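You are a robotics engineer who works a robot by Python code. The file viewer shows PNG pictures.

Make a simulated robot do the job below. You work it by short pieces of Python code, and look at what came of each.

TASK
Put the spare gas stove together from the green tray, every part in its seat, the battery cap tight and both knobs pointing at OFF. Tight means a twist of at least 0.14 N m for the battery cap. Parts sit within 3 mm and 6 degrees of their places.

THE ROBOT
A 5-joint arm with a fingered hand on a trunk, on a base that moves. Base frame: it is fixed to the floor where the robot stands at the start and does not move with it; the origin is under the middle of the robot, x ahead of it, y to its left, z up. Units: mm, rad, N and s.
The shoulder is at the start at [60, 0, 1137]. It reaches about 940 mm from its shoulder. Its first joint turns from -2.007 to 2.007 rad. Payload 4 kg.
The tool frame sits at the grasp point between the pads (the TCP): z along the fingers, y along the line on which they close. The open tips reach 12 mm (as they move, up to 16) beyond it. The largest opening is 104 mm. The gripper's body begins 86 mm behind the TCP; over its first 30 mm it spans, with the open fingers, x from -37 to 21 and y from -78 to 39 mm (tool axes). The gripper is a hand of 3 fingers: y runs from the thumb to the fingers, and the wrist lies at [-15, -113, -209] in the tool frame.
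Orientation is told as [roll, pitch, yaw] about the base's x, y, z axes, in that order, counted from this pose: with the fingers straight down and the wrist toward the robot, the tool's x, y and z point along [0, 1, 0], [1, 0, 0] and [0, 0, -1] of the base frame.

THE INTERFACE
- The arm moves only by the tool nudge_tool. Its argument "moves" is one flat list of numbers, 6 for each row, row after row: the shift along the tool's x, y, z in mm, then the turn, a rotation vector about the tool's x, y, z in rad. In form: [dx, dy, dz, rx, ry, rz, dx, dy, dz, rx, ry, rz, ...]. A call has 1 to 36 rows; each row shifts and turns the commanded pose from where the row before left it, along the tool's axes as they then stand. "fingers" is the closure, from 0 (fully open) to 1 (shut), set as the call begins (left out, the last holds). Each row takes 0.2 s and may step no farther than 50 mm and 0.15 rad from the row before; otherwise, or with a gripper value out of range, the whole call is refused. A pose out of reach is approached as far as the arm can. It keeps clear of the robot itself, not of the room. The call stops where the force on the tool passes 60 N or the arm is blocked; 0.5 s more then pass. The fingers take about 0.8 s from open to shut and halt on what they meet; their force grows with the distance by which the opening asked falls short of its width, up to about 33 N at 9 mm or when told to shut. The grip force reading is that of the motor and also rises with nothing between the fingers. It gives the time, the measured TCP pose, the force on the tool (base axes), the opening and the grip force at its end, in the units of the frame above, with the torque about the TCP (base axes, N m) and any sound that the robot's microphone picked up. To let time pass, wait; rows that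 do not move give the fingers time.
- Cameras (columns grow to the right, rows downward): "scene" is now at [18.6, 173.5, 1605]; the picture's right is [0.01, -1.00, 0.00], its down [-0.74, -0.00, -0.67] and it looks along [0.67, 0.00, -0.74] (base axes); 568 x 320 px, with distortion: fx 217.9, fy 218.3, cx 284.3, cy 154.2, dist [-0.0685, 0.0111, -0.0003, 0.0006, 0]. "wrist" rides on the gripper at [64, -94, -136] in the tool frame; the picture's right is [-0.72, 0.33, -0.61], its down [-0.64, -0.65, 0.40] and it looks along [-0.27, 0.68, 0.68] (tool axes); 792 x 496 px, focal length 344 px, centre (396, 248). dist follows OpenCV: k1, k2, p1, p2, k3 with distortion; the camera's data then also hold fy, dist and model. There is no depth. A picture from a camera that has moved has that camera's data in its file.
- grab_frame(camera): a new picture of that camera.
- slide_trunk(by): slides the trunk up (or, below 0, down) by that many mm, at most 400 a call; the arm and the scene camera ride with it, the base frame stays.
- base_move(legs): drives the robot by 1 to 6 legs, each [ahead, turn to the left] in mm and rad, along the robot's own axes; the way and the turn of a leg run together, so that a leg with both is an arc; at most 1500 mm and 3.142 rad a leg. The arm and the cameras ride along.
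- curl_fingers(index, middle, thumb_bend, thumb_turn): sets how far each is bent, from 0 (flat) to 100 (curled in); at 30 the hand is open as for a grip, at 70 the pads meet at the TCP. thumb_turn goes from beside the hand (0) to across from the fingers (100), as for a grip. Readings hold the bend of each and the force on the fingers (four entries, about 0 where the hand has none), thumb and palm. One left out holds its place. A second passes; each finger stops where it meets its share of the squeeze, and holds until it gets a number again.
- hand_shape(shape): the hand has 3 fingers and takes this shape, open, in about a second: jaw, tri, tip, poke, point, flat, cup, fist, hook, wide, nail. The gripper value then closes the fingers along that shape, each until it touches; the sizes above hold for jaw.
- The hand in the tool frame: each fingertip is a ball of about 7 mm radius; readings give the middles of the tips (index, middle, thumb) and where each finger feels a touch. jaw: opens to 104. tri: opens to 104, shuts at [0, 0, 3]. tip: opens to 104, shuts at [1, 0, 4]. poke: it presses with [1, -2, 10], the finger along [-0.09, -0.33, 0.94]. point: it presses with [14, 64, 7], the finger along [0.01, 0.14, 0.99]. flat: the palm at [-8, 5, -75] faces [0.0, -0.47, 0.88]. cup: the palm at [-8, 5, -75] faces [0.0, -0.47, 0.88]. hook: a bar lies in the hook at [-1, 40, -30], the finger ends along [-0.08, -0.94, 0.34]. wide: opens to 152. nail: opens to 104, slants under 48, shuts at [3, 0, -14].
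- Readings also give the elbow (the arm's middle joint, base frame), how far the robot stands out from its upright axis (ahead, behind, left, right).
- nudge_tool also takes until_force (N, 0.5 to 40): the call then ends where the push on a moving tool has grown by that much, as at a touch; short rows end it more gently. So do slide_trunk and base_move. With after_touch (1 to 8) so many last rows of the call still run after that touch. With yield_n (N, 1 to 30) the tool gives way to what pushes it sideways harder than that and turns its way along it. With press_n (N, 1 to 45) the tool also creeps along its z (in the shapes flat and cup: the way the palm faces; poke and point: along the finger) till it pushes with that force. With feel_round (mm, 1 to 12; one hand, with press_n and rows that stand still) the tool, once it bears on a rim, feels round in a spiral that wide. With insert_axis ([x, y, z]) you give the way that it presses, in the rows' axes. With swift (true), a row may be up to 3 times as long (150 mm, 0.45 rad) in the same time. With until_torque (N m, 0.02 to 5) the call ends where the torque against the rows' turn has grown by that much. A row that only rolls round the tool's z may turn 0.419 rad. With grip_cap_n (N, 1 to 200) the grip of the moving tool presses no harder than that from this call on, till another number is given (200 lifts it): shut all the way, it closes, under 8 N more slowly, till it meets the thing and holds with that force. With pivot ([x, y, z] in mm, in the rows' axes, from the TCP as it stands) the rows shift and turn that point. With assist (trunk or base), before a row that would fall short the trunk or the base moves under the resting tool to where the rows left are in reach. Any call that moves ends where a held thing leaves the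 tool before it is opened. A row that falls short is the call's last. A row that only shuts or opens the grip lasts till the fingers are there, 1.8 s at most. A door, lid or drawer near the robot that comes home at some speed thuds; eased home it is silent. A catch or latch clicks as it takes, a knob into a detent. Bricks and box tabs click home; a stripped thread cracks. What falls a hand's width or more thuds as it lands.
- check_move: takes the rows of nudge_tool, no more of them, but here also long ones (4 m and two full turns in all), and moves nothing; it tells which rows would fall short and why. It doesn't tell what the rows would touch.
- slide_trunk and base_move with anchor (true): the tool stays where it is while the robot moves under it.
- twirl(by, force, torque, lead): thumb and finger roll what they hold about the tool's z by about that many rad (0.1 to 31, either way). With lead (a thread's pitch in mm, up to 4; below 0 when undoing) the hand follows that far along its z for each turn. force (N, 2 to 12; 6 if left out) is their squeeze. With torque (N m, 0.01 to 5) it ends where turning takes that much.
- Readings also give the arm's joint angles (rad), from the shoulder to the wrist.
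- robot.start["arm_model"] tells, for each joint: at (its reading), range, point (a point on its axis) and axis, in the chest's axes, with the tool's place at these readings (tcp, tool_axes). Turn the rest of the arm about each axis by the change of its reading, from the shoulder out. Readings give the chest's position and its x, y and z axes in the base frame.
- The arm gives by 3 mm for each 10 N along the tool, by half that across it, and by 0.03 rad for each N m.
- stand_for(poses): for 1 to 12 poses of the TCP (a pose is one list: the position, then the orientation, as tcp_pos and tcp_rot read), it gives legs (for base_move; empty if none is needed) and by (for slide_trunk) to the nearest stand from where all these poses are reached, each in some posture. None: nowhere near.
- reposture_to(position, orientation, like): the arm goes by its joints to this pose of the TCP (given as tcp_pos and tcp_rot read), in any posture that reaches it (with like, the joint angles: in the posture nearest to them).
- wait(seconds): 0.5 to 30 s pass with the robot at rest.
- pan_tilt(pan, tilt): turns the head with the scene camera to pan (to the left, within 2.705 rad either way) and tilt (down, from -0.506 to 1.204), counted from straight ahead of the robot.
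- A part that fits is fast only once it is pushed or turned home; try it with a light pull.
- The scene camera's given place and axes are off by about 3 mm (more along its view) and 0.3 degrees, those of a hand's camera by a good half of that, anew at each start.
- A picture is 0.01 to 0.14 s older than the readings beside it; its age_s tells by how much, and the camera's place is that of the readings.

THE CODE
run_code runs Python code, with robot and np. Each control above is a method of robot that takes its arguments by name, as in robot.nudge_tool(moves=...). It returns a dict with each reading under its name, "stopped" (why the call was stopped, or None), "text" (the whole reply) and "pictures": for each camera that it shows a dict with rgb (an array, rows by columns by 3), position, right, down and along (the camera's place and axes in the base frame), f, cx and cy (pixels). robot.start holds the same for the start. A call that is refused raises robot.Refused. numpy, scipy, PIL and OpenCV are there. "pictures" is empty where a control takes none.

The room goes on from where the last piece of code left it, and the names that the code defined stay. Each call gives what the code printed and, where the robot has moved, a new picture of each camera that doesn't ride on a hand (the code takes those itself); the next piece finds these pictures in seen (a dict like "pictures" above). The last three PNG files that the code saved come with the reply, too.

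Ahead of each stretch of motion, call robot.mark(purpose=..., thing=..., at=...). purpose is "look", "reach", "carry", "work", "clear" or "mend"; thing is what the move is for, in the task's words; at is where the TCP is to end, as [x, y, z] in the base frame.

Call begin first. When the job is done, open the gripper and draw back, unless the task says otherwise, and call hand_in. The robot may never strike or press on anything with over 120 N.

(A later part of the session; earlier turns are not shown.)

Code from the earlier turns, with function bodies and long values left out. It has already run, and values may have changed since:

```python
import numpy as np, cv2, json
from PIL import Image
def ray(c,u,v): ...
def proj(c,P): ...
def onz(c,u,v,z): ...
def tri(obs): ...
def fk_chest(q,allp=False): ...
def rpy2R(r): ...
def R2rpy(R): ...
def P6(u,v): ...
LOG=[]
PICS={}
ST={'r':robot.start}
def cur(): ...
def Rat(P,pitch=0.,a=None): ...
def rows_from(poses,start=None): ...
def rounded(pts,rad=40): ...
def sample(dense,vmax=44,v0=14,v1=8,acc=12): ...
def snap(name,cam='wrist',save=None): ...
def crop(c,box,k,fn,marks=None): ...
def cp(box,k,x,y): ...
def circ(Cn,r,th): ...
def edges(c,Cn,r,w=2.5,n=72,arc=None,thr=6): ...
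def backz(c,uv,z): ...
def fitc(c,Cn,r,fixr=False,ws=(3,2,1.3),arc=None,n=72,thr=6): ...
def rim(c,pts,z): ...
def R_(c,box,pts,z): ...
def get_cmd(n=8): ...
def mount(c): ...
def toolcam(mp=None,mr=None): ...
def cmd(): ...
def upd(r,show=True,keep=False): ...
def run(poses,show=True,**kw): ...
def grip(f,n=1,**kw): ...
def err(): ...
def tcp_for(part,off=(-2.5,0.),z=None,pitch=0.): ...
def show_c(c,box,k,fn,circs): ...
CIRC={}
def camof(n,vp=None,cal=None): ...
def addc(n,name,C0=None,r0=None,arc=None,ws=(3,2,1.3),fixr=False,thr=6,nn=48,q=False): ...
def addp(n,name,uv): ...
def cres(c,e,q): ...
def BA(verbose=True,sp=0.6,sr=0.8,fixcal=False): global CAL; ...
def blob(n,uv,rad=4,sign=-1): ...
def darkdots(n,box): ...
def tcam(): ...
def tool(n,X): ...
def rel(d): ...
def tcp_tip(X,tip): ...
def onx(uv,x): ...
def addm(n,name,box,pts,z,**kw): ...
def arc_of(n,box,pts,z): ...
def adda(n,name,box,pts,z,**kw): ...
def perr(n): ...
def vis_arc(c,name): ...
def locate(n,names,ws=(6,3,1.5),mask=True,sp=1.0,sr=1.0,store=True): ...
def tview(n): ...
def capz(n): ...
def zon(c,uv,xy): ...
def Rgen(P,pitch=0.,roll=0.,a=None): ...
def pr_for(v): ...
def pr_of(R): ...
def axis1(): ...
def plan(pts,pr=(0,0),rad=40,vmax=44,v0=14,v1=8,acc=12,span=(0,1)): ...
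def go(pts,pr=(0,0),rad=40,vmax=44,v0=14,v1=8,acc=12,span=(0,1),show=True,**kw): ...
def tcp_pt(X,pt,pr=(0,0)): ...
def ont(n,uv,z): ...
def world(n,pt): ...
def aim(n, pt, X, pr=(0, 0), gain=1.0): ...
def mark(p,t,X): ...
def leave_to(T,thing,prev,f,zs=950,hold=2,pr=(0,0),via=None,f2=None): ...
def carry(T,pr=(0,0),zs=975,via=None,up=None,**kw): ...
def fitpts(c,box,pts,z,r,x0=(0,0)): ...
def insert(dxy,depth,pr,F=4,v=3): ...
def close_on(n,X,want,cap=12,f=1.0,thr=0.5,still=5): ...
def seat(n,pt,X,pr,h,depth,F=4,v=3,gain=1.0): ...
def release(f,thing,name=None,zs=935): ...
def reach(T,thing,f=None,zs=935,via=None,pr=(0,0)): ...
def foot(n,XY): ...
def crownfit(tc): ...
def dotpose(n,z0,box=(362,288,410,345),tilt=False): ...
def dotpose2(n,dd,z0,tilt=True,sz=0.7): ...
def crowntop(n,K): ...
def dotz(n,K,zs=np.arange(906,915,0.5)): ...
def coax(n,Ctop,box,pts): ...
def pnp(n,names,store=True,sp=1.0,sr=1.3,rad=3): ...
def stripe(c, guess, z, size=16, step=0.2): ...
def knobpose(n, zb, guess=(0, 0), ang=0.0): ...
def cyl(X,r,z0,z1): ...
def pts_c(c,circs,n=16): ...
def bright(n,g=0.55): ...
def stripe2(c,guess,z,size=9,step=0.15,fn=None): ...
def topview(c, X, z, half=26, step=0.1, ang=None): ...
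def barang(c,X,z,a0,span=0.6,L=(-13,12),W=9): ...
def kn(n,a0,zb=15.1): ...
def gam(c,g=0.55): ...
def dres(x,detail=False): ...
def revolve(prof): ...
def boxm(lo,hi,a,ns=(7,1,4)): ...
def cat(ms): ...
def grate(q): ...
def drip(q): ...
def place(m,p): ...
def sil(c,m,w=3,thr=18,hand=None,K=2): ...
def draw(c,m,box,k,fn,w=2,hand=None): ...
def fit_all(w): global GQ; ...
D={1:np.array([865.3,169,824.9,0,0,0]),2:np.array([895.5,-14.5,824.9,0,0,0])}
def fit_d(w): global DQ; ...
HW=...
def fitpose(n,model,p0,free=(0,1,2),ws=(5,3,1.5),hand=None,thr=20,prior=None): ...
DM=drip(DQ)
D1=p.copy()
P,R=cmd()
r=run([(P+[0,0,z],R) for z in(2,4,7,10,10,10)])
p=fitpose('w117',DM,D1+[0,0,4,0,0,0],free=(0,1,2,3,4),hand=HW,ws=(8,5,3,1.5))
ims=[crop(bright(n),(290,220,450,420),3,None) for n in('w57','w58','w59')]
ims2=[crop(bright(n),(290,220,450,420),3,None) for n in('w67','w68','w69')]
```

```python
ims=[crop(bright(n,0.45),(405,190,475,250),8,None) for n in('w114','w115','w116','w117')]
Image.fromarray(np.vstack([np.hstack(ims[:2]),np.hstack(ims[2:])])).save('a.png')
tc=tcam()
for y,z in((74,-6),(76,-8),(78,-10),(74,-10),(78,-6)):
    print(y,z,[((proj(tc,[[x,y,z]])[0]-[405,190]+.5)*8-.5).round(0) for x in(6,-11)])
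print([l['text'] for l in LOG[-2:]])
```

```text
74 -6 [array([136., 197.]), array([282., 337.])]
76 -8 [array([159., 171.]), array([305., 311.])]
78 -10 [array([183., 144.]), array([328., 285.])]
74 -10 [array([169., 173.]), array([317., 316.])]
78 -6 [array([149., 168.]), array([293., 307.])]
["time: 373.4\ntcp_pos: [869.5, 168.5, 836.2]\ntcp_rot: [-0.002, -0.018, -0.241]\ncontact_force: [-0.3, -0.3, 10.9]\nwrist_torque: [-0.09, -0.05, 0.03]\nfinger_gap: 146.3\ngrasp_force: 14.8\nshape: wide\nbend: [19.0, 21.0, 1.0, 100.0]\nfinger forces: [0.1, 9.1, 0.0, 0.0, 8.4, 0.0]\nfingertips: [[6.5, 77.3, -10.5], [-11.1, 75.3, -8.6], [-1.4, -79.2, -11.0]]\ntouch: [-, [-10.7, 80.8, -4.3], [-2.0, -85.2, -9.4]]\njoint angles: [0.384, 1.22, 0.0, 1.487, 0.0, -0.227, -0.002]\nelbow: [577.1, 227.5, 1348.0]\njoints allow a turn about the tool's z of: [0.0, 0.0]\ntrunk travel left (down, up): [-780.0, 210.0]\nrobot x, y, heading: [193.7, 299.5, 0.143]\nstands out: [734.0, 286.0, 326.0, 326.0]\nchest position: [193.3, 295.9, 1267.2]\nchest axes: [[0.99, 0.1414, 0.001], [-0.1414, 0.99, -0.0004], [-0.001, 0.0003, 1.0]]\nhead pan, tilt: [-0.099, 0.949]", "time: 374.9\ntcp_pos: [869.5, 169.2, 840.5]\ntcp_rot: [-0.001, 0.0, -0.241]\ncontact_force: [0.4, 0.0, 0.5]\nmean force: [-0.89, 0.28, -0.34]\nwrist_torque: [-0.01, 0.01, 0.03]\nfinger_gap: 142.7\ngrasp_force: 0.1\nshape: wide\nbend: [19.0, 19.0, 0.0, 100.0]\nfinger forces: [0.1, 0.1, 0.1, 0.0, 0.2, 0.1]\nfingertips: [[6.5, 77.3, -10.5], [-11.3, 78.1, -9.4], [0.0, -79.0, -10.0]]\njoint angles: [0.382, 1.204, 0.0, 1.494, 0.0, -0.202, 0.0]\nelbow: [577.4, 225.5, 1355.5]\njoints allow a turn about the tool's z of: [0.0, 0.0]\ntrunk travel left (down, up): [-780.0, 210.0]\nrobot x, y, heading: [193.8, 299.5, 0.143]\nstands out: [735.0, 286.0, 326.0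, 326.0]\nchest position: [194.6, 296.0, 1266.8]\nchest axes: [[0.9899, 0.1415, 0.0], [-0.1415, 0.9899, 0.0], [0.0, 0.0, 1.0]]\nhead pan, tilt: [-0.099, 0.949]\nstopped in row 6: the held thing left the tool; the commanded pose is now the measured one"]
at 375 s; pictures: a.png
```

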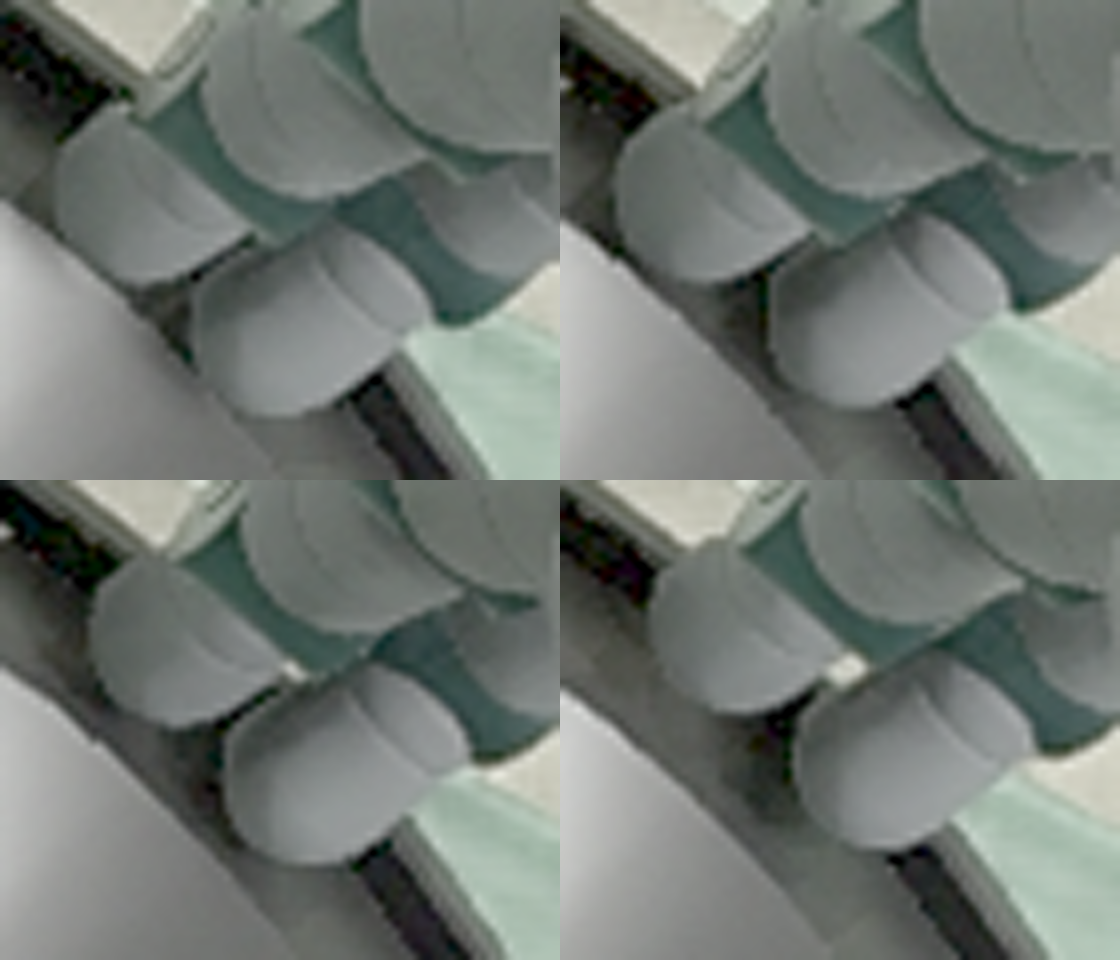

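```python
P,R=cmd();Pn=P+R@np.array([-0.8,1.5,0]);Rn=Rgen(Pn)
mark('mend','drip tray',Pn+[0,0,-4])
r=run([(Pn,Rn),(Pn,Rn)]+[(Pn+[0,0,-z],Rn) for z in(2,4,6,7.5,8.5)],fingers=0.1);print(r['fingertips'])
if 8<r['contact_force'][2]<22:
    r=run([(Pn+[0,0,-9.5],Rn)],fingers=0.07);print(r['fingertips'])
    r=run([(Pn+[0,0,-10],Rn)],fingers=0.0);print(r['fingertips'])
c=snap('w118');p=fitpose('w118',DM,np.r_[869.5,166.8,824.5,0,0,0],free=(0,1,2,3,4),hand=HW)
crop(bright('w118'),(380,150,520,270),7,'a.png');
```

```text
t 376.6 pos [873.1, 166.5, 839.5] rot [-0.003, -0.009, -0.242] F [1.9, 0.2, 13.9] T [-0.14, -0.06, -0.08] gap 134.7 gf 1.2 ff [0.0, 8.4, 0.0, 0.0, 8.8, 0.0] stop None
  extra {'touch': [None, [-9.7, 76.5, -0.4], [-1.6, -76.2, -0.2]], "joints allow a turn about the tool's z of": [0.0, 0.0]}
[[6.1, 73.1, -6.6], [-10.0, 72.8, -5.7], [0.9, -71.0, -6.2]]
t 378.8 pos [871.1, 165.8, 837.1] rot [-0.004, -0.016, -0.239] F [-0.4, 1.1, 12.3] T [-0.08, -0.1, -0.09] gap 142.4 gf 0.0 ff [1.7, 10.7, 0.0, 0.0, 11.0, 0.0] stop None
  extra {'touch': [[2.5, 82.7, -5.6], [-11.6, 81.0, -3.1], [2.6, -81.2, -5.1]], "joints allow a turn about the tool's z of": [0.0, 0.0]}
[[6.1, 75.4, -8.8], [-10.7, 76.4, -7.4], [0.9, -76.1, -9.1]]
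t 380.6 pos [869.2, 168.4, 832.0] rot [-0.001, 0.0, -0.245] F [-0.7, -0.2, 0.2] T [0.01, 0.05, 0.02] gap 151.8 gf 0.1 ff [0.1, 0.0, 0.0, 0.0, 0.4, 0.1] stop None
  extra {'touch': [None, None, [-1.1, -72.9, -15.0]], "joints allow a turn about the tool's z of": [0.0, 0.0]}
[[5.5, 82.9, -15.3], [-10.6, 89.2, -17.9], [0.5, -85.1, -16.7]]
w118 pose [875.769 161.885 823.538   0.064  -0.021   0.   ] tool [-4.72  7.95  8.47] n 27 res 0.17 sd [0.426 0.119 0.298 0.006 0.004]
at 381 s; pictures: scene, a.png
```

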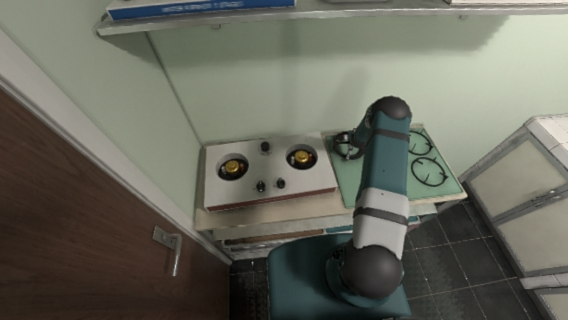

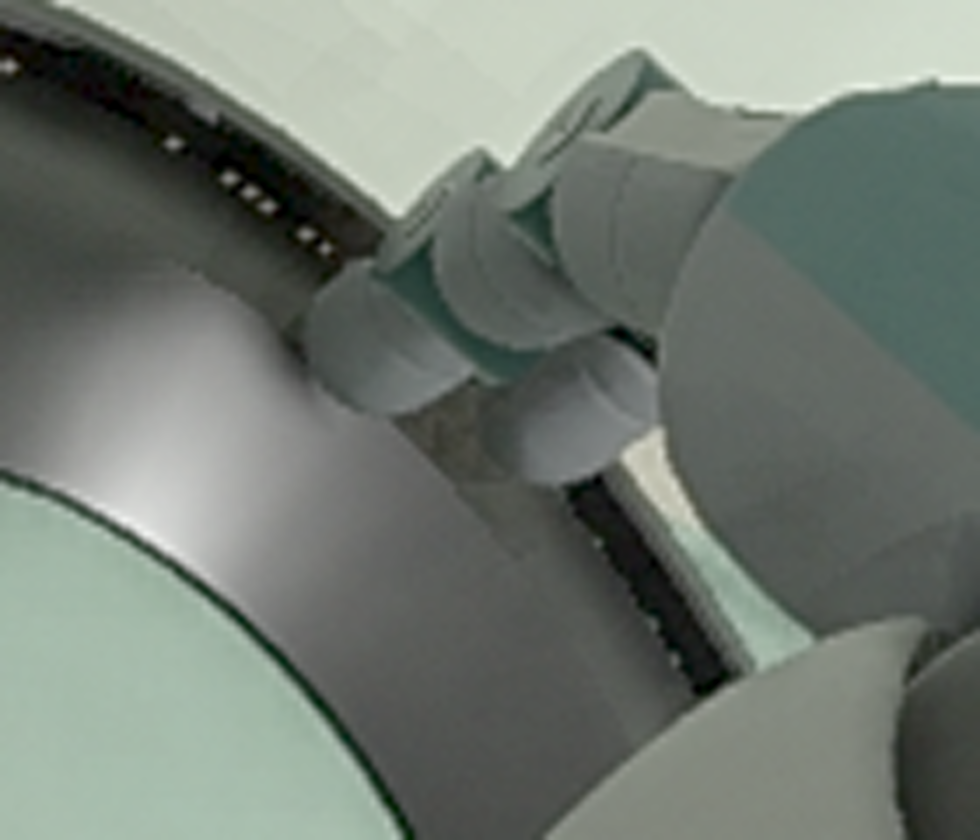

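```python
print(LOG[-1]['text'][-300:]);print([l.get('heard') for l in LOG[-4:]])
p=fitpose('w118',DM,np.r_[880,162,825,0,0,0],free=(0,1,2,3,4),hand=HW,ws=(14,10,6,3,1.5))
Image.fromarray(gam(camof('w118'))['rgb']).save('a.png')
draw(camof('w118'),place(DM,p),(140,60,660,496),2,'b.png',hand=HW);
s=snap('s118','scene');crop(s,(310,110,450,210),7,'c.png');
```

```text
's z of: [0.0, 0.0]
trunk travel left (down, up): [-780.0, 210.0]
robot x, y, heading: [193.8, 299.5, 0.143]
stands out: [743.0, 286.0, 326.0, 326.0]
chest position: [193.7, 295.4, 1267.2]
chest axes: [[0.99, 0.1413, 0.0002], [-0.1413, 0.99, 0.0], [-0.0002, 0.0, 1.0]]
head pan, tilt: [-0.099, 0.949]
[None, None, None, None]
w118 pose [882.206 163.176 824.951   0.002  -0.001   0.   ] tool [-1.91 13.88  7.05] n 66 res 0.1 sd [0.067 0.129 0.089 0.003 0.002]
at 381 s; pictures: a.png, b.png, c.png
```

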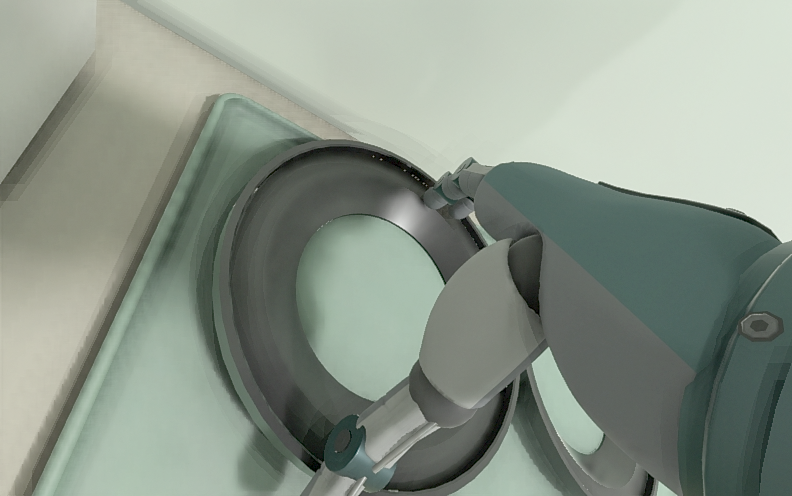

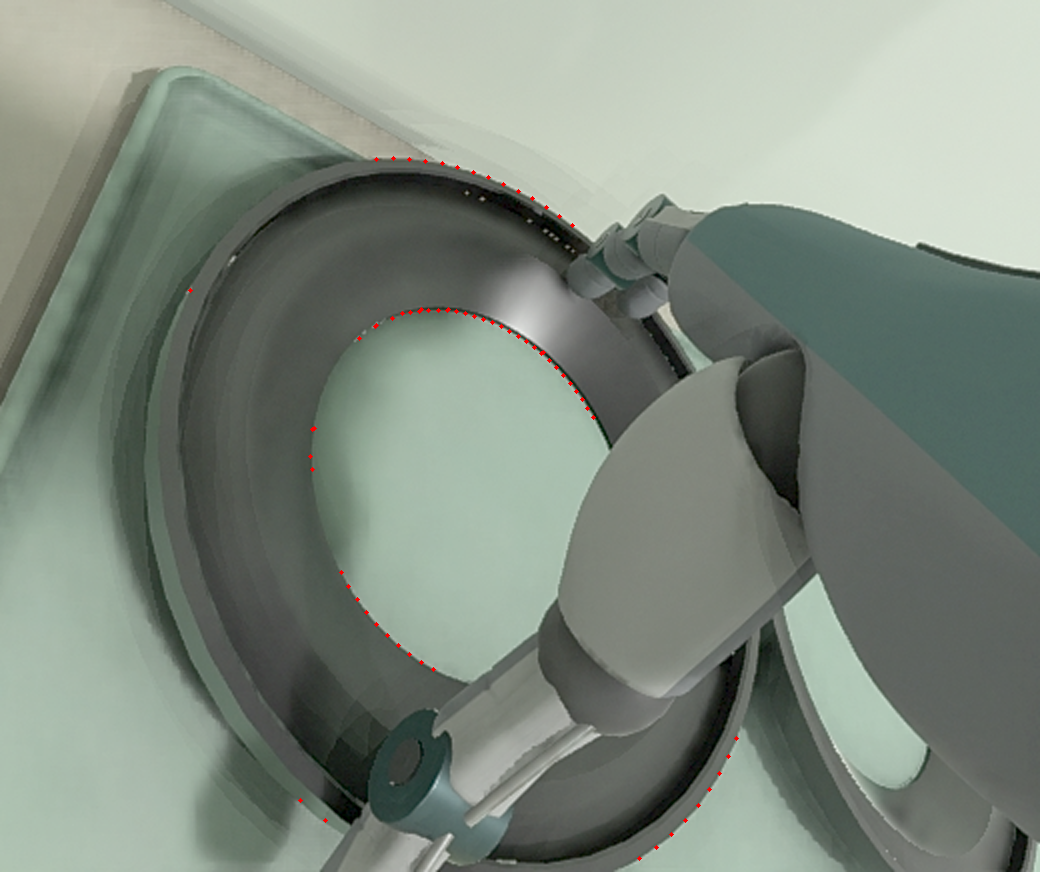

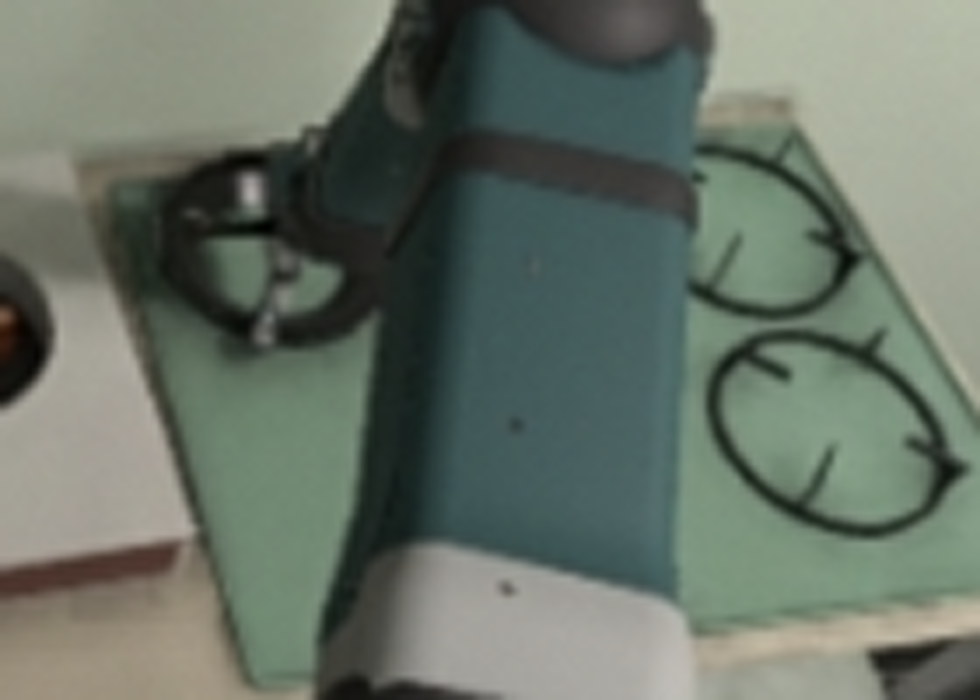

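```python
D1=np.r_[882.2,163.2,824.9,0,0,0]
print(Rgen([800,180,850],0.44,0).round(3))
for l in LOG:
    if l['shape']=='jaw' and l['finger_gap']<40 and max(l['finger forces'])<0.5: print(l['finger_gap'],l['fingertips'])
def chk(T,pr):
    o=robot.check_move(moves=rows_from([(np.array(T,float),Rgen(T,*pr))],cmd()));return o['text'][:400]
def ringT(C,pr,inhand):
    # TCP that puts the ring's bottom centre (tool point inhand) at C
    return tcp_pt(C,inhand,pr)
for sgn in(1,-1):
    R=Rgen([800,180,850],sgn*0.44,0);print(sgn,'z axis',R[:,2].round(2))
```

```text
[[ 0.248  0.876 -0.413]
 [ 0.969 -0.225  0.106]
 [ 0.    -0.426 -0.905]]
0.0 [[6.2, 4.0, 4.3], [-10.7, 4.0, 4.6], [0.5, -5.8, 2.3]]
39.2 [[6.0, 23.9, 3.3], [-11.5, 26.9, 3.9], [0.2, -23.3, 0.9]]
30.3 [[6.4, 21.6, 4.1], [-11.2, 21.5, 4.0], [0.2, -21.9, 2.8]]
28.8 [[6.0, 22.1, 4.1], [-11.6, 20.8, 4.2], [-0.3, -22.7, 2.8]]
28.2 [[6.0, 20.8, 4.1], [-11.6, 20.8, 4.2], [-1.0, -22.3, 3.9]]
29.7 [[5.4, 20.7, 3.7], [-11.3, 22.3, 3.2], [-0.1, -21.6, 3.1]]
30.0 [[5.4, 20.7, 3.7], [-11.3, 22.3, 3.2], [-0.1, -21.6, 3.1]]
36.6 [[5.9, 24.5, 3.7], [-10.6, 25.3, 2.3], [0.2, -26.9, 2.9]]
36.8 [[5.9, 24.5, 3.7], [-10.6, 25.3, 2.3], [0.2, -26.9, 2.9]]
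36.8 [[5.9, 24.5, 3.7], [-10.6, 25.3, 2.3], [0.2, -26.9, 2.9]]
36.9 [[6.1, 24.8, 3.8], [-10.9, 25.8, 2.3], [0.4, -24.9, 2.8]]
35.2 [[6.4, 24.5, 4.4], [-11.1, 25.0, 4.4], [0.4, -24.9, 2.8]]
35.5 [[5.6, 24.8, 3.9], [-11.2, 25.3, 4.2], [0.3, -25.4, 3.2]]
1 z axis [-0.41  0.11 -0.9 ]
-1 z axis [ 0.41 -0.11 -0.9 ]
at 381 s; pictures: none, as the robot has not moved
```

```python
TH_=0.44;PRD=(-TH_,0.)
CT=np.array([-2.0,10+77.2*np.cos(TH_)-21.8*np.sin(TH_),4.05+77.2*np.sin(TH_)+21.8*np.cos(TH_)]);print(CT)
T=tcp_pt(D1[:3],CT,PRD);print(T)
for nm,X in(('pick',D1[:3]),('L',np.r_[CIRC['wellL'][:2],884]),('R',np.r_[CIRC['wellR'][:2],884]),('Rup',np.r_[CIRC['wellR'][:2],945]),('d2',D[2][:3])):
    Q=tcp_pt(X,CT,PRD);print(nm,Q.round(0),chk(Q,PRD)[:120])
```

```text
[-2.    70.561 56.656]
[797.253 186.161 846.105]
pick [797. 186. 846.] every row is in reach
fingertips at the last pose, as now bent (base frame): [[865.0, 176.0, 895.0], [866.0, 158.0, 901.
L [629. 666. 905.] would fall short: row 1 (row 1: the arm can't take that pose from this posture; short by 499.0 mm and 0.977 rad; another
R [676. 398. 905.] would fall short: row 1 (row 1: the arm can't take that pose from this posture; short by 243.0 mm and 0.489 rad; another
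Rup [676. 398. 966.] would fall short: row 1 (row 1: the arm can't take that pose from this posture; short by 258.0 mm and 0.489 rad; another
d2 [819.  28. 846.] every row is in reach
fingertips at the last pose, as now bent (base frame): [[882.0, 2.0, 895.0], [879.0, -16.0, 901.0]
at 381 s; pictures: scene
```

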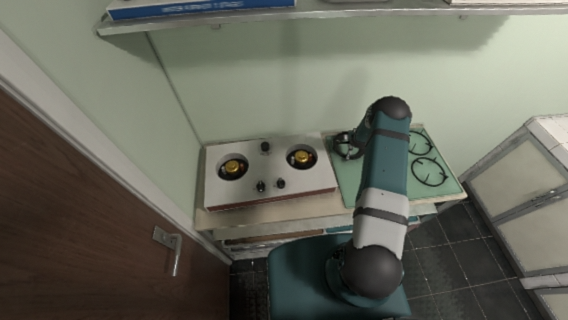

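```python
def chkp(pts,pr):
    ps=plan(pts,pr=pr,rad=20,vmax=48,v0=48,v1=48,span=(0,0.2));o=robot.check_move(moves=rows_from(ps,cmd()));return len(ps),o['text'].split('\n')[0][:500]
for nm in('wellL','wellR'):
    Q=tcp_pt(np.r_[CIRC[nm][:2],884],CT,PRD)
    print(nm,chkp([T+[0,0,120],Q+[0,0,65],Q],PRD))
print(robot.start['arm_model'])
```

```text
wellL (15, 'every row is in reach')
wellR (10, 'every row is in reach')
{'at': [-1.2137, -0.06161, 0.0, 2.51223, 0.0, 0.04538, 0.01134], 'range': [[-1.95477, 1.95477], [-0.31416, 2.70526], [0.0, 0.0], [0.03491, 2.56563], [0.0, 0.0], [-2.00713, 2.00713], [-3.00197, 3.00197]], 'point': [[60.0, -0.1, -99.9], [60.0, -0.2, 0.1], [57.8, -6.0, 101.7], [65.8, 15.2, 341.1], [101.1, 109.9, 277.5], [154.8, 253.9, 91.6], [169.5, 293.4, 35.7]], 'axis': [[0.0, 0.0001, -1.0], [-0.9369, 0.3495, 0.0001], [0.0, 0.0, 0.0], [-0.9369, 0.3495, 0.0001], [0.0, 0.0, 0.0], [-0.9369, 0.3495, 0.0001], [0.2103, 0.5639, -0.7986]], 'slides': [False, False, False, False, False, False, False], 'tcp': [180.0, 365.8, -117.5], 'tool_axes': [[-0.9337, 0.3579, 0.0069], [0.358, 0.9337, 0.0], [-0.0064, 0.0024, -1.0]]}
at 381 s; pictures: scene
```

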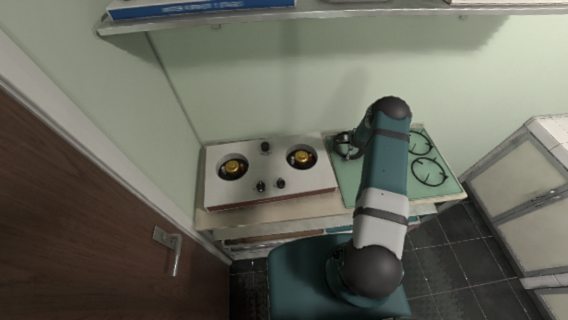

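```python
mark('mend','drip tray',T)
P,R=cmd();Pn=P+R@np.array([0,-1.5,0])
r=go([Pn+[0,0,3],Pn+[0,0,25],Pn+[-20,5,46]],rad=[2,15],vmax=20,v0=4,v1=10)
if cur()[0][2]>868:
    r=upd(robot.hand_shape(shape='jaw'),keep=True)
    r=go([T+[0,0,40],T+[0,0,16]],pr=PRD,rad=15,vmax=16,v0=10,v1=5,span=(0,0.8),fingers=0.875,grip_cap_n=200);print(r['fingertips'])
    c=snap('w119',save='a.png')
    p=fitpose('w119',DM,D1,ws=(6,3,1.5))
    draw(camof('w119'),place(DM,p),(200,60,600,400),3,'b.png');
```

```text
t 382.1 pos [848.2, 174.2, 876.9] rot [-0.001, 0.001, -0.243] F [0.0, 0.0, 0.2] T [0.0, 0.02, 0.01] gap 151.4 gf 0.1 ff [0.1, 0.0, 0.0, 0.0, 0.0, 0.0] stop None
  extra {"joints allow a turn about the tool's z of": [0.0, 0.0]}
t 383.0 pos [848.1, 174.2, 876.9] rot [0.001, 0.002, -0.242] F [0.6, 0.0, 0.2] T [0.03, 0.0, 0.0] gap 96.9 gf 0.1 ff [0.1, 0.1, 0.0, 0.0, 0.0, 0.1] stop None
t 384.7 pos [797.0, 185.4, 863.1] rot [0.0, -0.439, -0.241] F [-0.5, 1.0, -0.6] T [0.0, -0.01, -0.02] gap 14.1 gf 0.0 ff [0.0, 0.1, 0.1, 0.1, 0.0, 0.0] stop None
  extra {"joints allow a turn about the tool's z of": [0.0, 0.0]}
[[5.9, 10.9, 2.5], [-11.1, 12.3, 3.0], [0.7, -11.9, 2.6]]
w119 pose [883.313 162.389 824.207   0.      0.      0.   ] tool [-1.75 64.31 73.16] n 90 res 0.14 sd [0.474 0.133 0.238]
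at 385 s; pictures: scene, a.png, b.png
```

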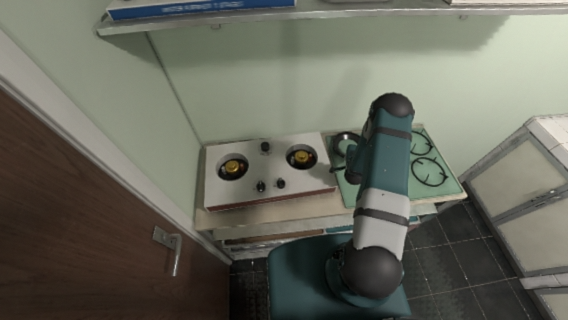

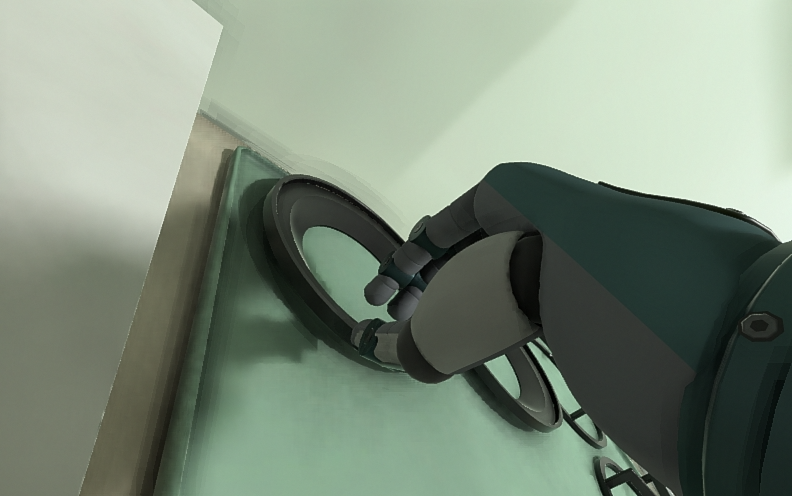

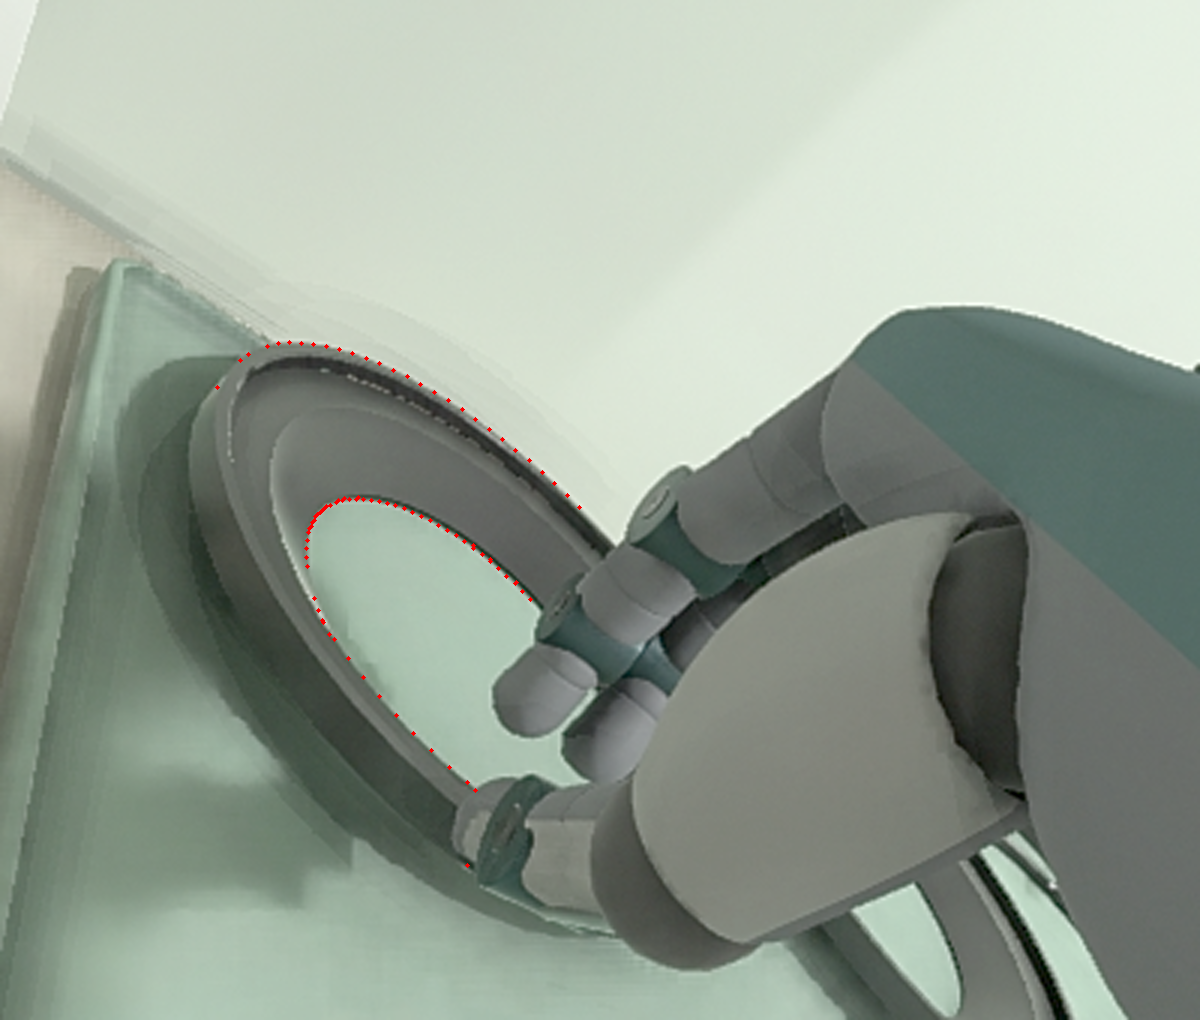

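```python
tc=tcam()
def ballpts(c,X,r,n=24):
    X=np.array(X,float);d=X-c['position'];d/=np.linalg.norm(d);a=np.cross(d,[0,0,1.]);a/=np.linalg.norm(a);b=np.cross(d,a);th=np.linspace(0,2*np.pi,n,endpoint=False)
    return proj(c,X+r*(np.cos(th)[:,None]*a+np.sin(th)[:,None]*b))
tp=np.array(ST['r']['fingertips'])
crop(bright('w119',0.5),(340,260,430,370),10,'a.png',np.vstack([ballpts(tc,t,r_) for t,r_ in zip(tp,(7,7,7.5))]));
def ringco(n,p,pt):
    X=world(n,pt)-p[:3];return round(float(np.hypot(X[0],X[1])),1),round(float(X[2]),1)
p=fitpose('w119',DM,D1,ws=(6,3,1.5),thr=7)
print([ringco('w119',p,t) for t in tp])
```

```text
w119 pose [882.812 162.485 824.409   0.      0.      0.   ] tool [-1.77 63.94 72.77] n 106 res 0.2 sd [0.433 0.127 0.219]
[(78.2, 41.1), (77.0, 41.2), (98.5, 31.3)]
at 385 s; pictures: a.png
```

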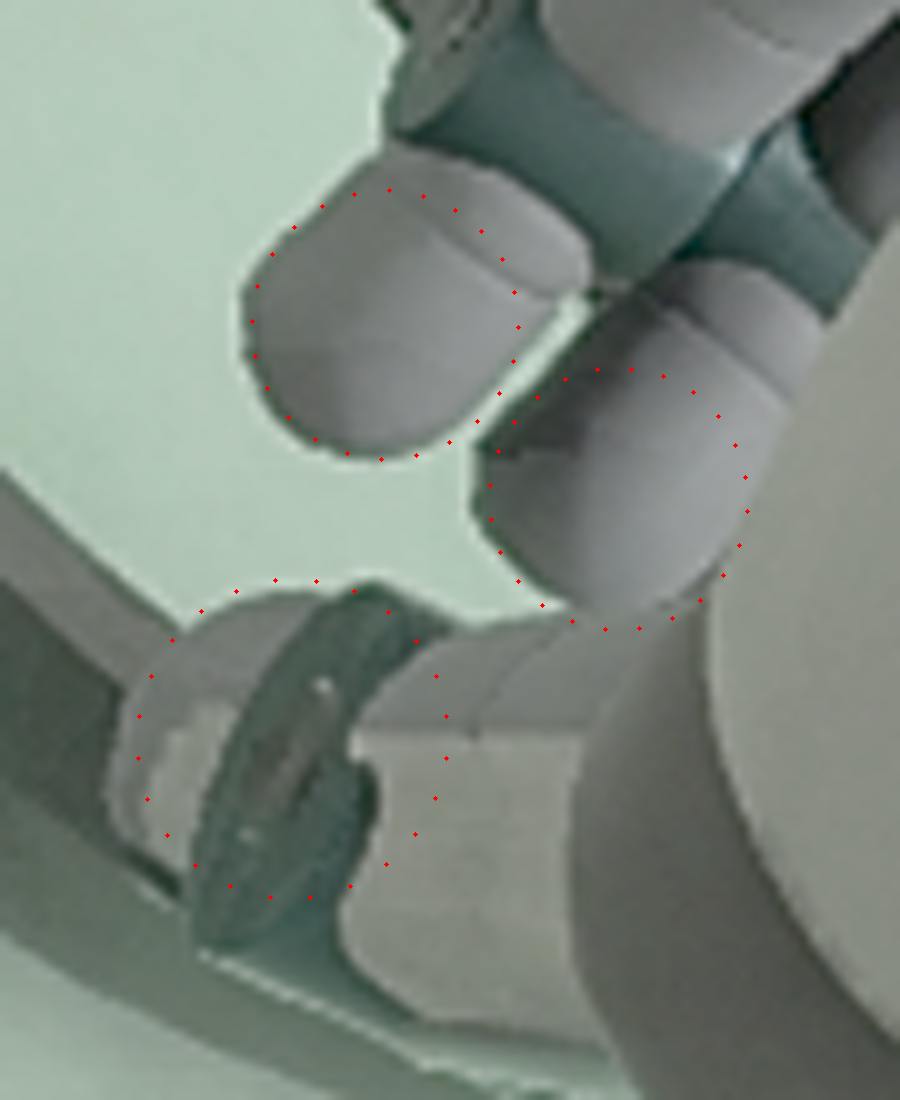

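```python
D1=p.copy()
P,R=cmd();h=R[:,1].copy();h[2]=0;h/=np.linalg.norm(h);Pn=P+h*1.1
r=go([Pn+[0,0,-4],Pn+[0,0,-17.6]],pr=PRD,rad=2,vmax=4,v0=3,v1=2,acc=1,until_force=2.5);print(r['fingertips'])
c=snap('w120');p=fitpose('w120',DM,D1,free=(0,1,2,3,4),thr=7)
print([ringco('w120',p,t) for t in r['fingertips']])
crop(bright('w120',0.5),(250,150,470,400),4,'a.png');
```

```text
t 386.4 pos [796.7, 185.9, 846.1] rot [-0.002, -0.442, -0.24] F [0.9, -0.1, 1.9] T [-0.01, -0.03, 0.03] gap 12.7 gf 0.0 ff [0.0, 1.8, 0.1, 0.1, 0.0, 0.0] stop None
  extra {'touch': [None, [-10.1, 12.4, 11.8], None], "joints allow a turn about the tool's z of": [0.0, 0.0]}
[[5.6, 14.5, 4.5], [-11.4, 14.6, 3.8], [-0.5, -14.3, 2.0]]
w120 pose [881.388 163.337 825.684  -0.001  -0.001   0.   ] tool [-1.67 70.47 55.94] n 99 res 0.22 sd [0.861 0.252 0.412 0.003 0.002]
[(73.0, 22.5), (73.4, 23.2), (99.7, 12.5)]
at 386 s; pictures: scene, a.png
```

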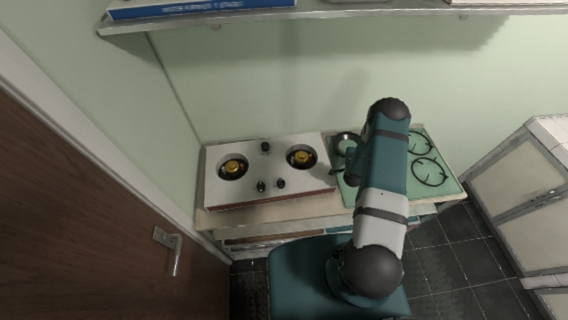

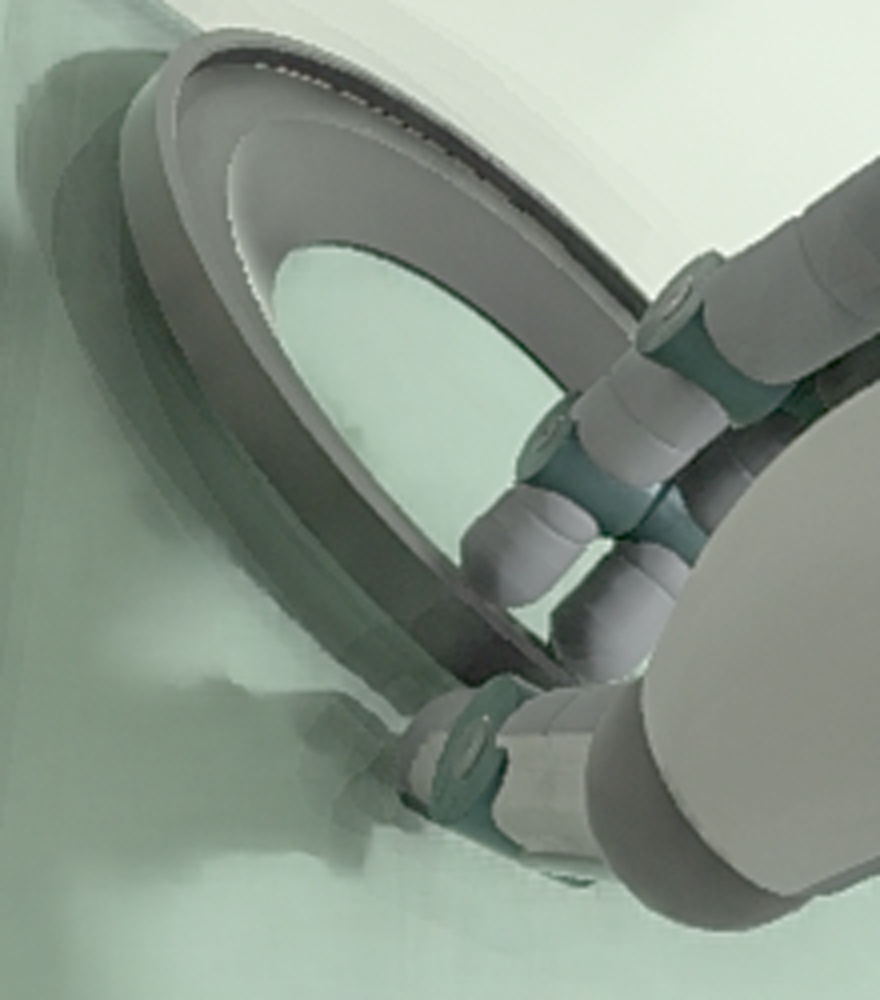

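```python
P,R=cmd();mark('reach','drip tray',P)
r=run([(P+[0,0,1.0],R)]*5,fingers=1.0,grip_cap_n=30);print(r['fingertips'])
c=snap('w121');p=fitpose('w121',DM,p,free=(0,1,2,3,4),thr=7,ws=(10,6,3,1.5))
print([ringco('w121',p,t) for t in r['fingertips']])
draw(camof('w121'),place(DM,p),(250,150,470,400),4,'a.png');
```

```text
t 388.1 pos [798.0, 185.9, 846.8] rot [0.0, -0.44, -0.242] F [1.1, -0.5, 1.1] T [0.02, -0.03, 0.0] gap 0.2 gf 10.6 ff [0.0, 0.0, 0.0, 0.0, 0.0, 0.0] stop None
  extra {'mean force': [-0.03, 0.0, 2.23], "joints allow a turn about the tool's z of": [0.0, 0.0]}
[[8.8, 0.3, 1.9], [-10.6, 4.8, 3.2], [-0.7, 3.4, -1.0]]
w121 pose [910.649 160.139 813.918   0.011  -0.075   0.   ] tool [ 1.99 90.53 78.96] n 60 res 0.54 sd [1.021 0.352 0.509 0.005 0.003]
[(114.7, 31.3), (110.6, 32.0), (112.9, 35.2)]
at 388 s; pictures: scene, a.png
```

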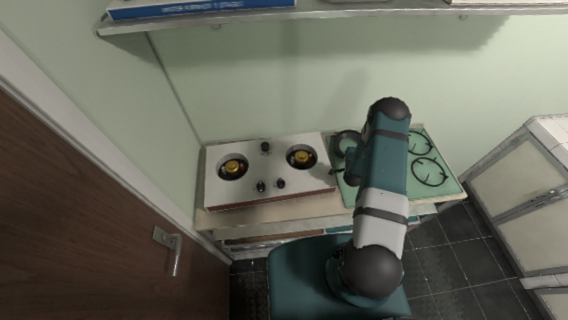

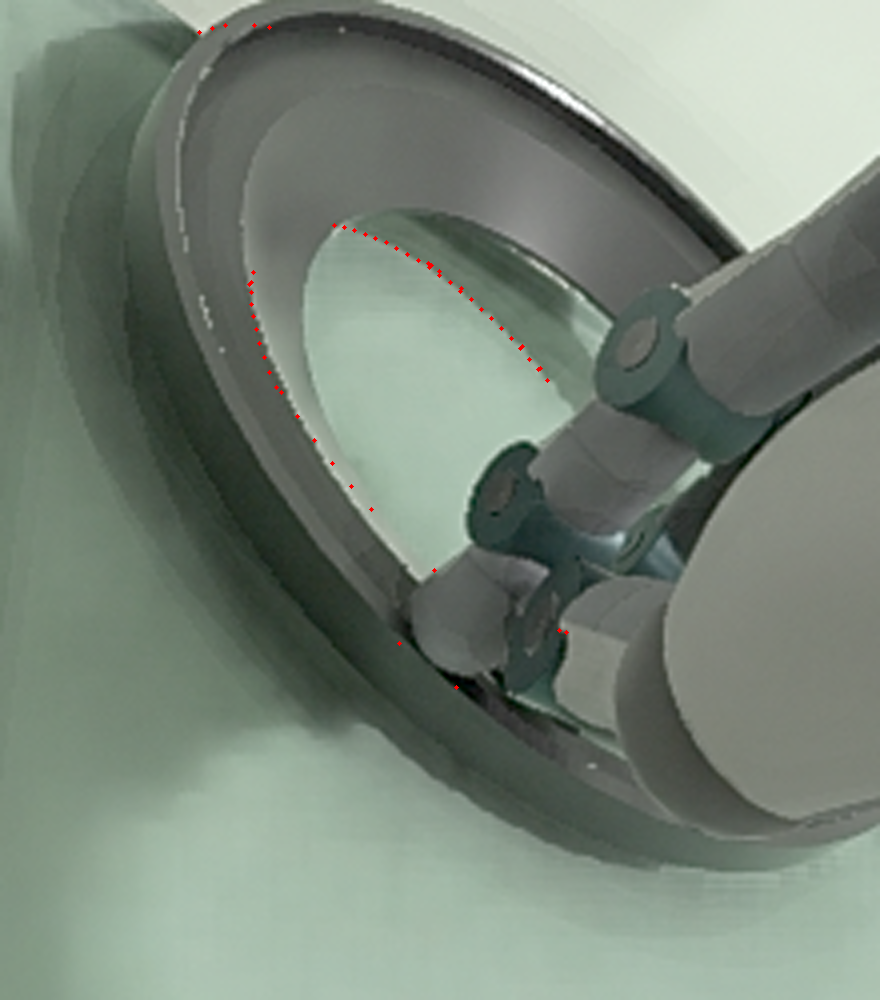

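```python
best=None
for tl in(0.12,0.2,0.28):
    ax=np.array([h[1],-h[0]])*tl
    p0=np.r_[D1[:2]-h[:2]*8,824.9+53*np.sin(tl),ax,0]
    p=fitpose('w121',DM,p0,free=(0,1,2,3,4),thr=7,ws=(10,6,3,1.5))
    if tl==0.2: pb=p
draw(camof('w121'),place(DM,pb),(250,130,500,400),4,'a.png');
print(ST['r']['text'])
```

```text
w121 pose [866.486 163.477 837.641  -0.055  -0.198   0.   ] tool [-5.36 61.12 38.9 ] n 63 res 0.29 sd [1.128 0.267 0.569 0.003 0.005]
w121 pose [875.707 161.824 835.988  -0.071  -0.196   0.   ] tool [-4.75 68.87 44.37] n 77 res 0.34 sd [1.112 0.257 0.502 0.004 0.004]
w121 pose [867.956 163.467 836.938  -0.059  -0.204   0.   ] tool [-5.01 62.11 40.14] n 67 res 0.29 sd [0.933 0.218 0.463 0.003 0.004]
time: 388.1
tcp_pos: [798.0, 185.9, 846.8]
tcp_rot: [0.0, -0.44, -0.242]
contact_force: [1.1, -0.5, 1.1]
mean force: [-0.03, 0.0, 2.23]
wrist_torque: [0.02, -0.03, 0.0]
finger_gap: 0.2
grasp_force: 10.6
shape: jaw
bend: [72.0, 71.0, 76.0, 100.0]
finger forces: [0.0, 0.0, 0.0, 0.0, 0.0, 0.0]
fingertips: [[8.8, 0.3, 1.9], [-10.6, 4.8, 3.2], [-0.7, 3.4, -1.0]]
joint angles: [0.384, 1.239, 0.0, 1.918, 0.0, -1.101, 0.0]
elbow: [580.3, 225.2, 1342.0]
joints allow a turn about the tool's z of: [0.0, 0.0]
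trunk travel left (down, up): [-780.0, 210.0]
robot x, y, heading: [193.8, 299.5, 0.143]
stands out: [610.0, 286.0, 326.0, 326.0]
chest position: [194.1, 295.4, 1267.3]
chest axes: [[0.99, 0.1414, -0.0001], [-0.1414, 0.99, 0.0], [0.0001, 0.0, 1.0]]
head pan, tilt: [-0.099, 0.949]
at 388 s; pictures: a.png
```

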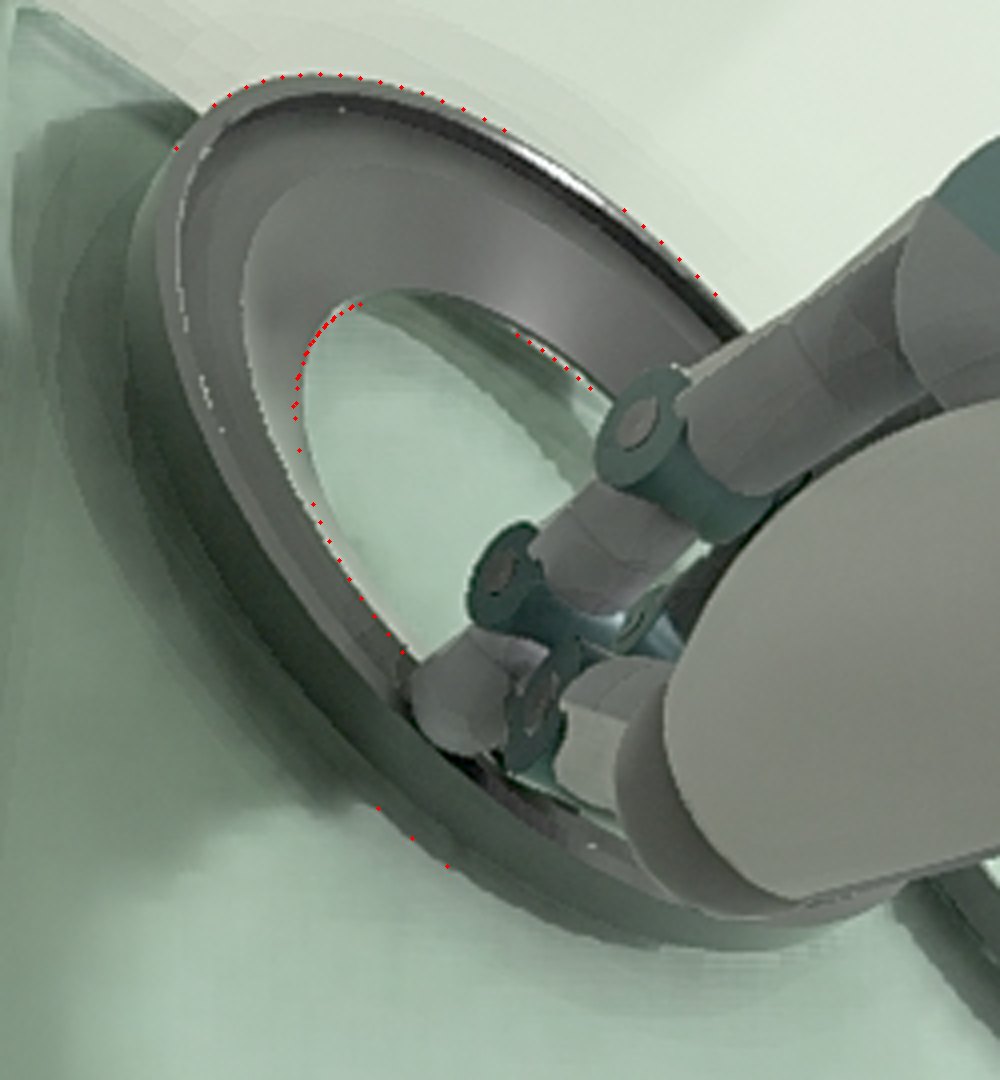

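```python
P,R=cmd();PRB=(0.26,0.)
Th=np.r_[np.array([872,164.5])-h[:2]*68,880]
mark('mend','drip tray',Th)
r=go([P+[0,0,6],P+[0,0,12]],pr=PRD,rad=1,vmax=3,v0=2,v1=3,acc=1)
r=go([rel([0,0,12]),Th],pr=PRB,rad=8,vmax=6,v0=5,v1=4,span=(0.15,1))
r=upd(robot.hand_shape(shape='nail'),keep=True);print(r['fingertips'],r['bend'])
c=snap('w122',save='a.png')
r=grip(0.55);print(r['bend'])
c=snap('w123',save='b.png')
p=fitpose('w123',DM,np.r_[872,164.5,824.9,0,0,0],ws=(20,12,6,3,1.5));D1=p.copy()
crop(bright('w123',0.5),(310,200,490,430),5,'c.png',proj(tcam(),r['fingertips']));
```

```text
t 389.6 pos [799.2, 186.3, 857.3] rot [0.0, -0.44, -0.24] F [-0.9, -1.3, 0.5] T [0.0, 0.0, -0.03] gap 0.2 gf 14.7 ff [0.0, 0.0, 0.1, 0.0, 0.1, 0.1] stop None
  extra {"joints allow a turn about the tool's z of": [0.0, 0.0]}
Traceback (most recent call last):
  File "code160", line 5, in <module>
    r=go([rel([0,0,12]),Th],pr=PRB,rad=8,vmax=6,v0=5,v1=4,span=(0.15,1))
  File "code52", line 19, in go
    return run(plan(pts,pr,rad,vmax,v0,v1,acc,span),show,**kw)
  File "code17", line 18, in run
    r=robot.nudge_tool(moves=rows_from(poses,cmd()),**kw)
Refused: row 2 steps farther than a row can; nothing moved
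at 390 s; pictures: scene
```

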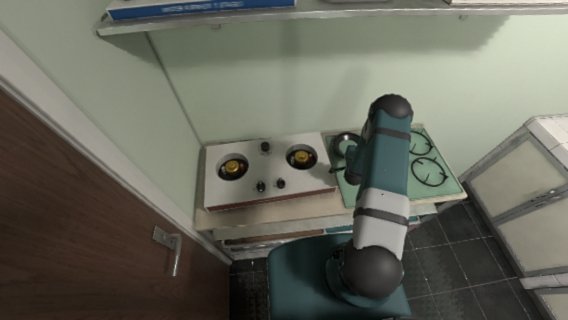

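```python
c=snap('w122');p=fitpose('w122',DM,np.r_[872,164.5,824.9,0,0,0],ws=(20,12,6,3,1.5),free=(0,1),thr=10);D1=p.copy()
Th=np.r_[D1[:2]-h[:2]*68,876]
r=go([rel([0,0,12]),Th],pr=PRB,rad=8,vmax=3.5,v0=3.5,v1=3.5,span=(0.1,1))
r=upd(robot.hand_shape(shape='nail'),keep=True);print(r['fingertips'],r['bend'])
r=grip(0.55);print(r['bend'])
c=snap('w123',save='b.png')
p=fitpose('w123',DM,D1,ws=(12,6,3,1.5));D1=p.copy()
crop(bright('w123',0.5),(310,200,490,430),5,'c.png',proj(tcam(),r['fingertips']));
```

```text
w122 pose [878.637 161.819 824.9     0.      0.      0.   ] tool [-4.9  61.28 64.66] n 98 res 0.18 sd [0.104 0.093]
t 392.0 pos [811.5, 177.0, 875.7] rot [0.001, 0.258, -0.247] F [-1.0, -0.4, -0.3] T [0.01, 0.04, 0.01] gap 0.2 gf 29.8 ff [0.0, 0.0, 0.0, 0.1, 0.0, 0.0] stop None
  extra {"joints allow a turn about the tool's z of": [0.0, 0.0]}
t 392.9 pos [811.9, 177.0, 875.4] rot [0.001, 0.258, -0.247] F [-0.3, -0.5, 0.3] T [0.0, 0.0, -0.03] gap 94.9 gf 0.1 ff [0.0, 0.0, 0.0, 0.0, 0.0, 0.0] stop None
[[2.3, 53.8, 3.9], [-9.2, -3.9, -45.8], [-0.7, -53.1, 3.5]] [33.0, 92.0, 33.0, 99.0]
t 394.5 pos [811.9, 177.0, 875.3] rot [0.001, 0.258, -0.247] F [0.4, 0.2, -0.1] T [0.0, 0.02, -0.01] gap 46.4 gf 0.1 ff [0.1, 0.1, 0.0, 0.0, 0.0, 0.0] stop None
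  extra {'mean force': [-0.15, 0.09, -0.14], "joints allow a turn about the tool's z of": [0.0, 0.0]}
  tips [[1.0, 29.3, -13.6], [-9.0, -3.4, -47.2], [1.3, -30.8, -15.3]]
[61.0, 93.0, 39.0, 100.0]
w123 pose [877.67  160.751 824.593   0.      0.      0.   ] tool [ 0.29 78.44 31.74] n 118 res 0.15 sd [0.093 0.07  0.152]
at 395 s; pictures: scene, b.png, c.png
```

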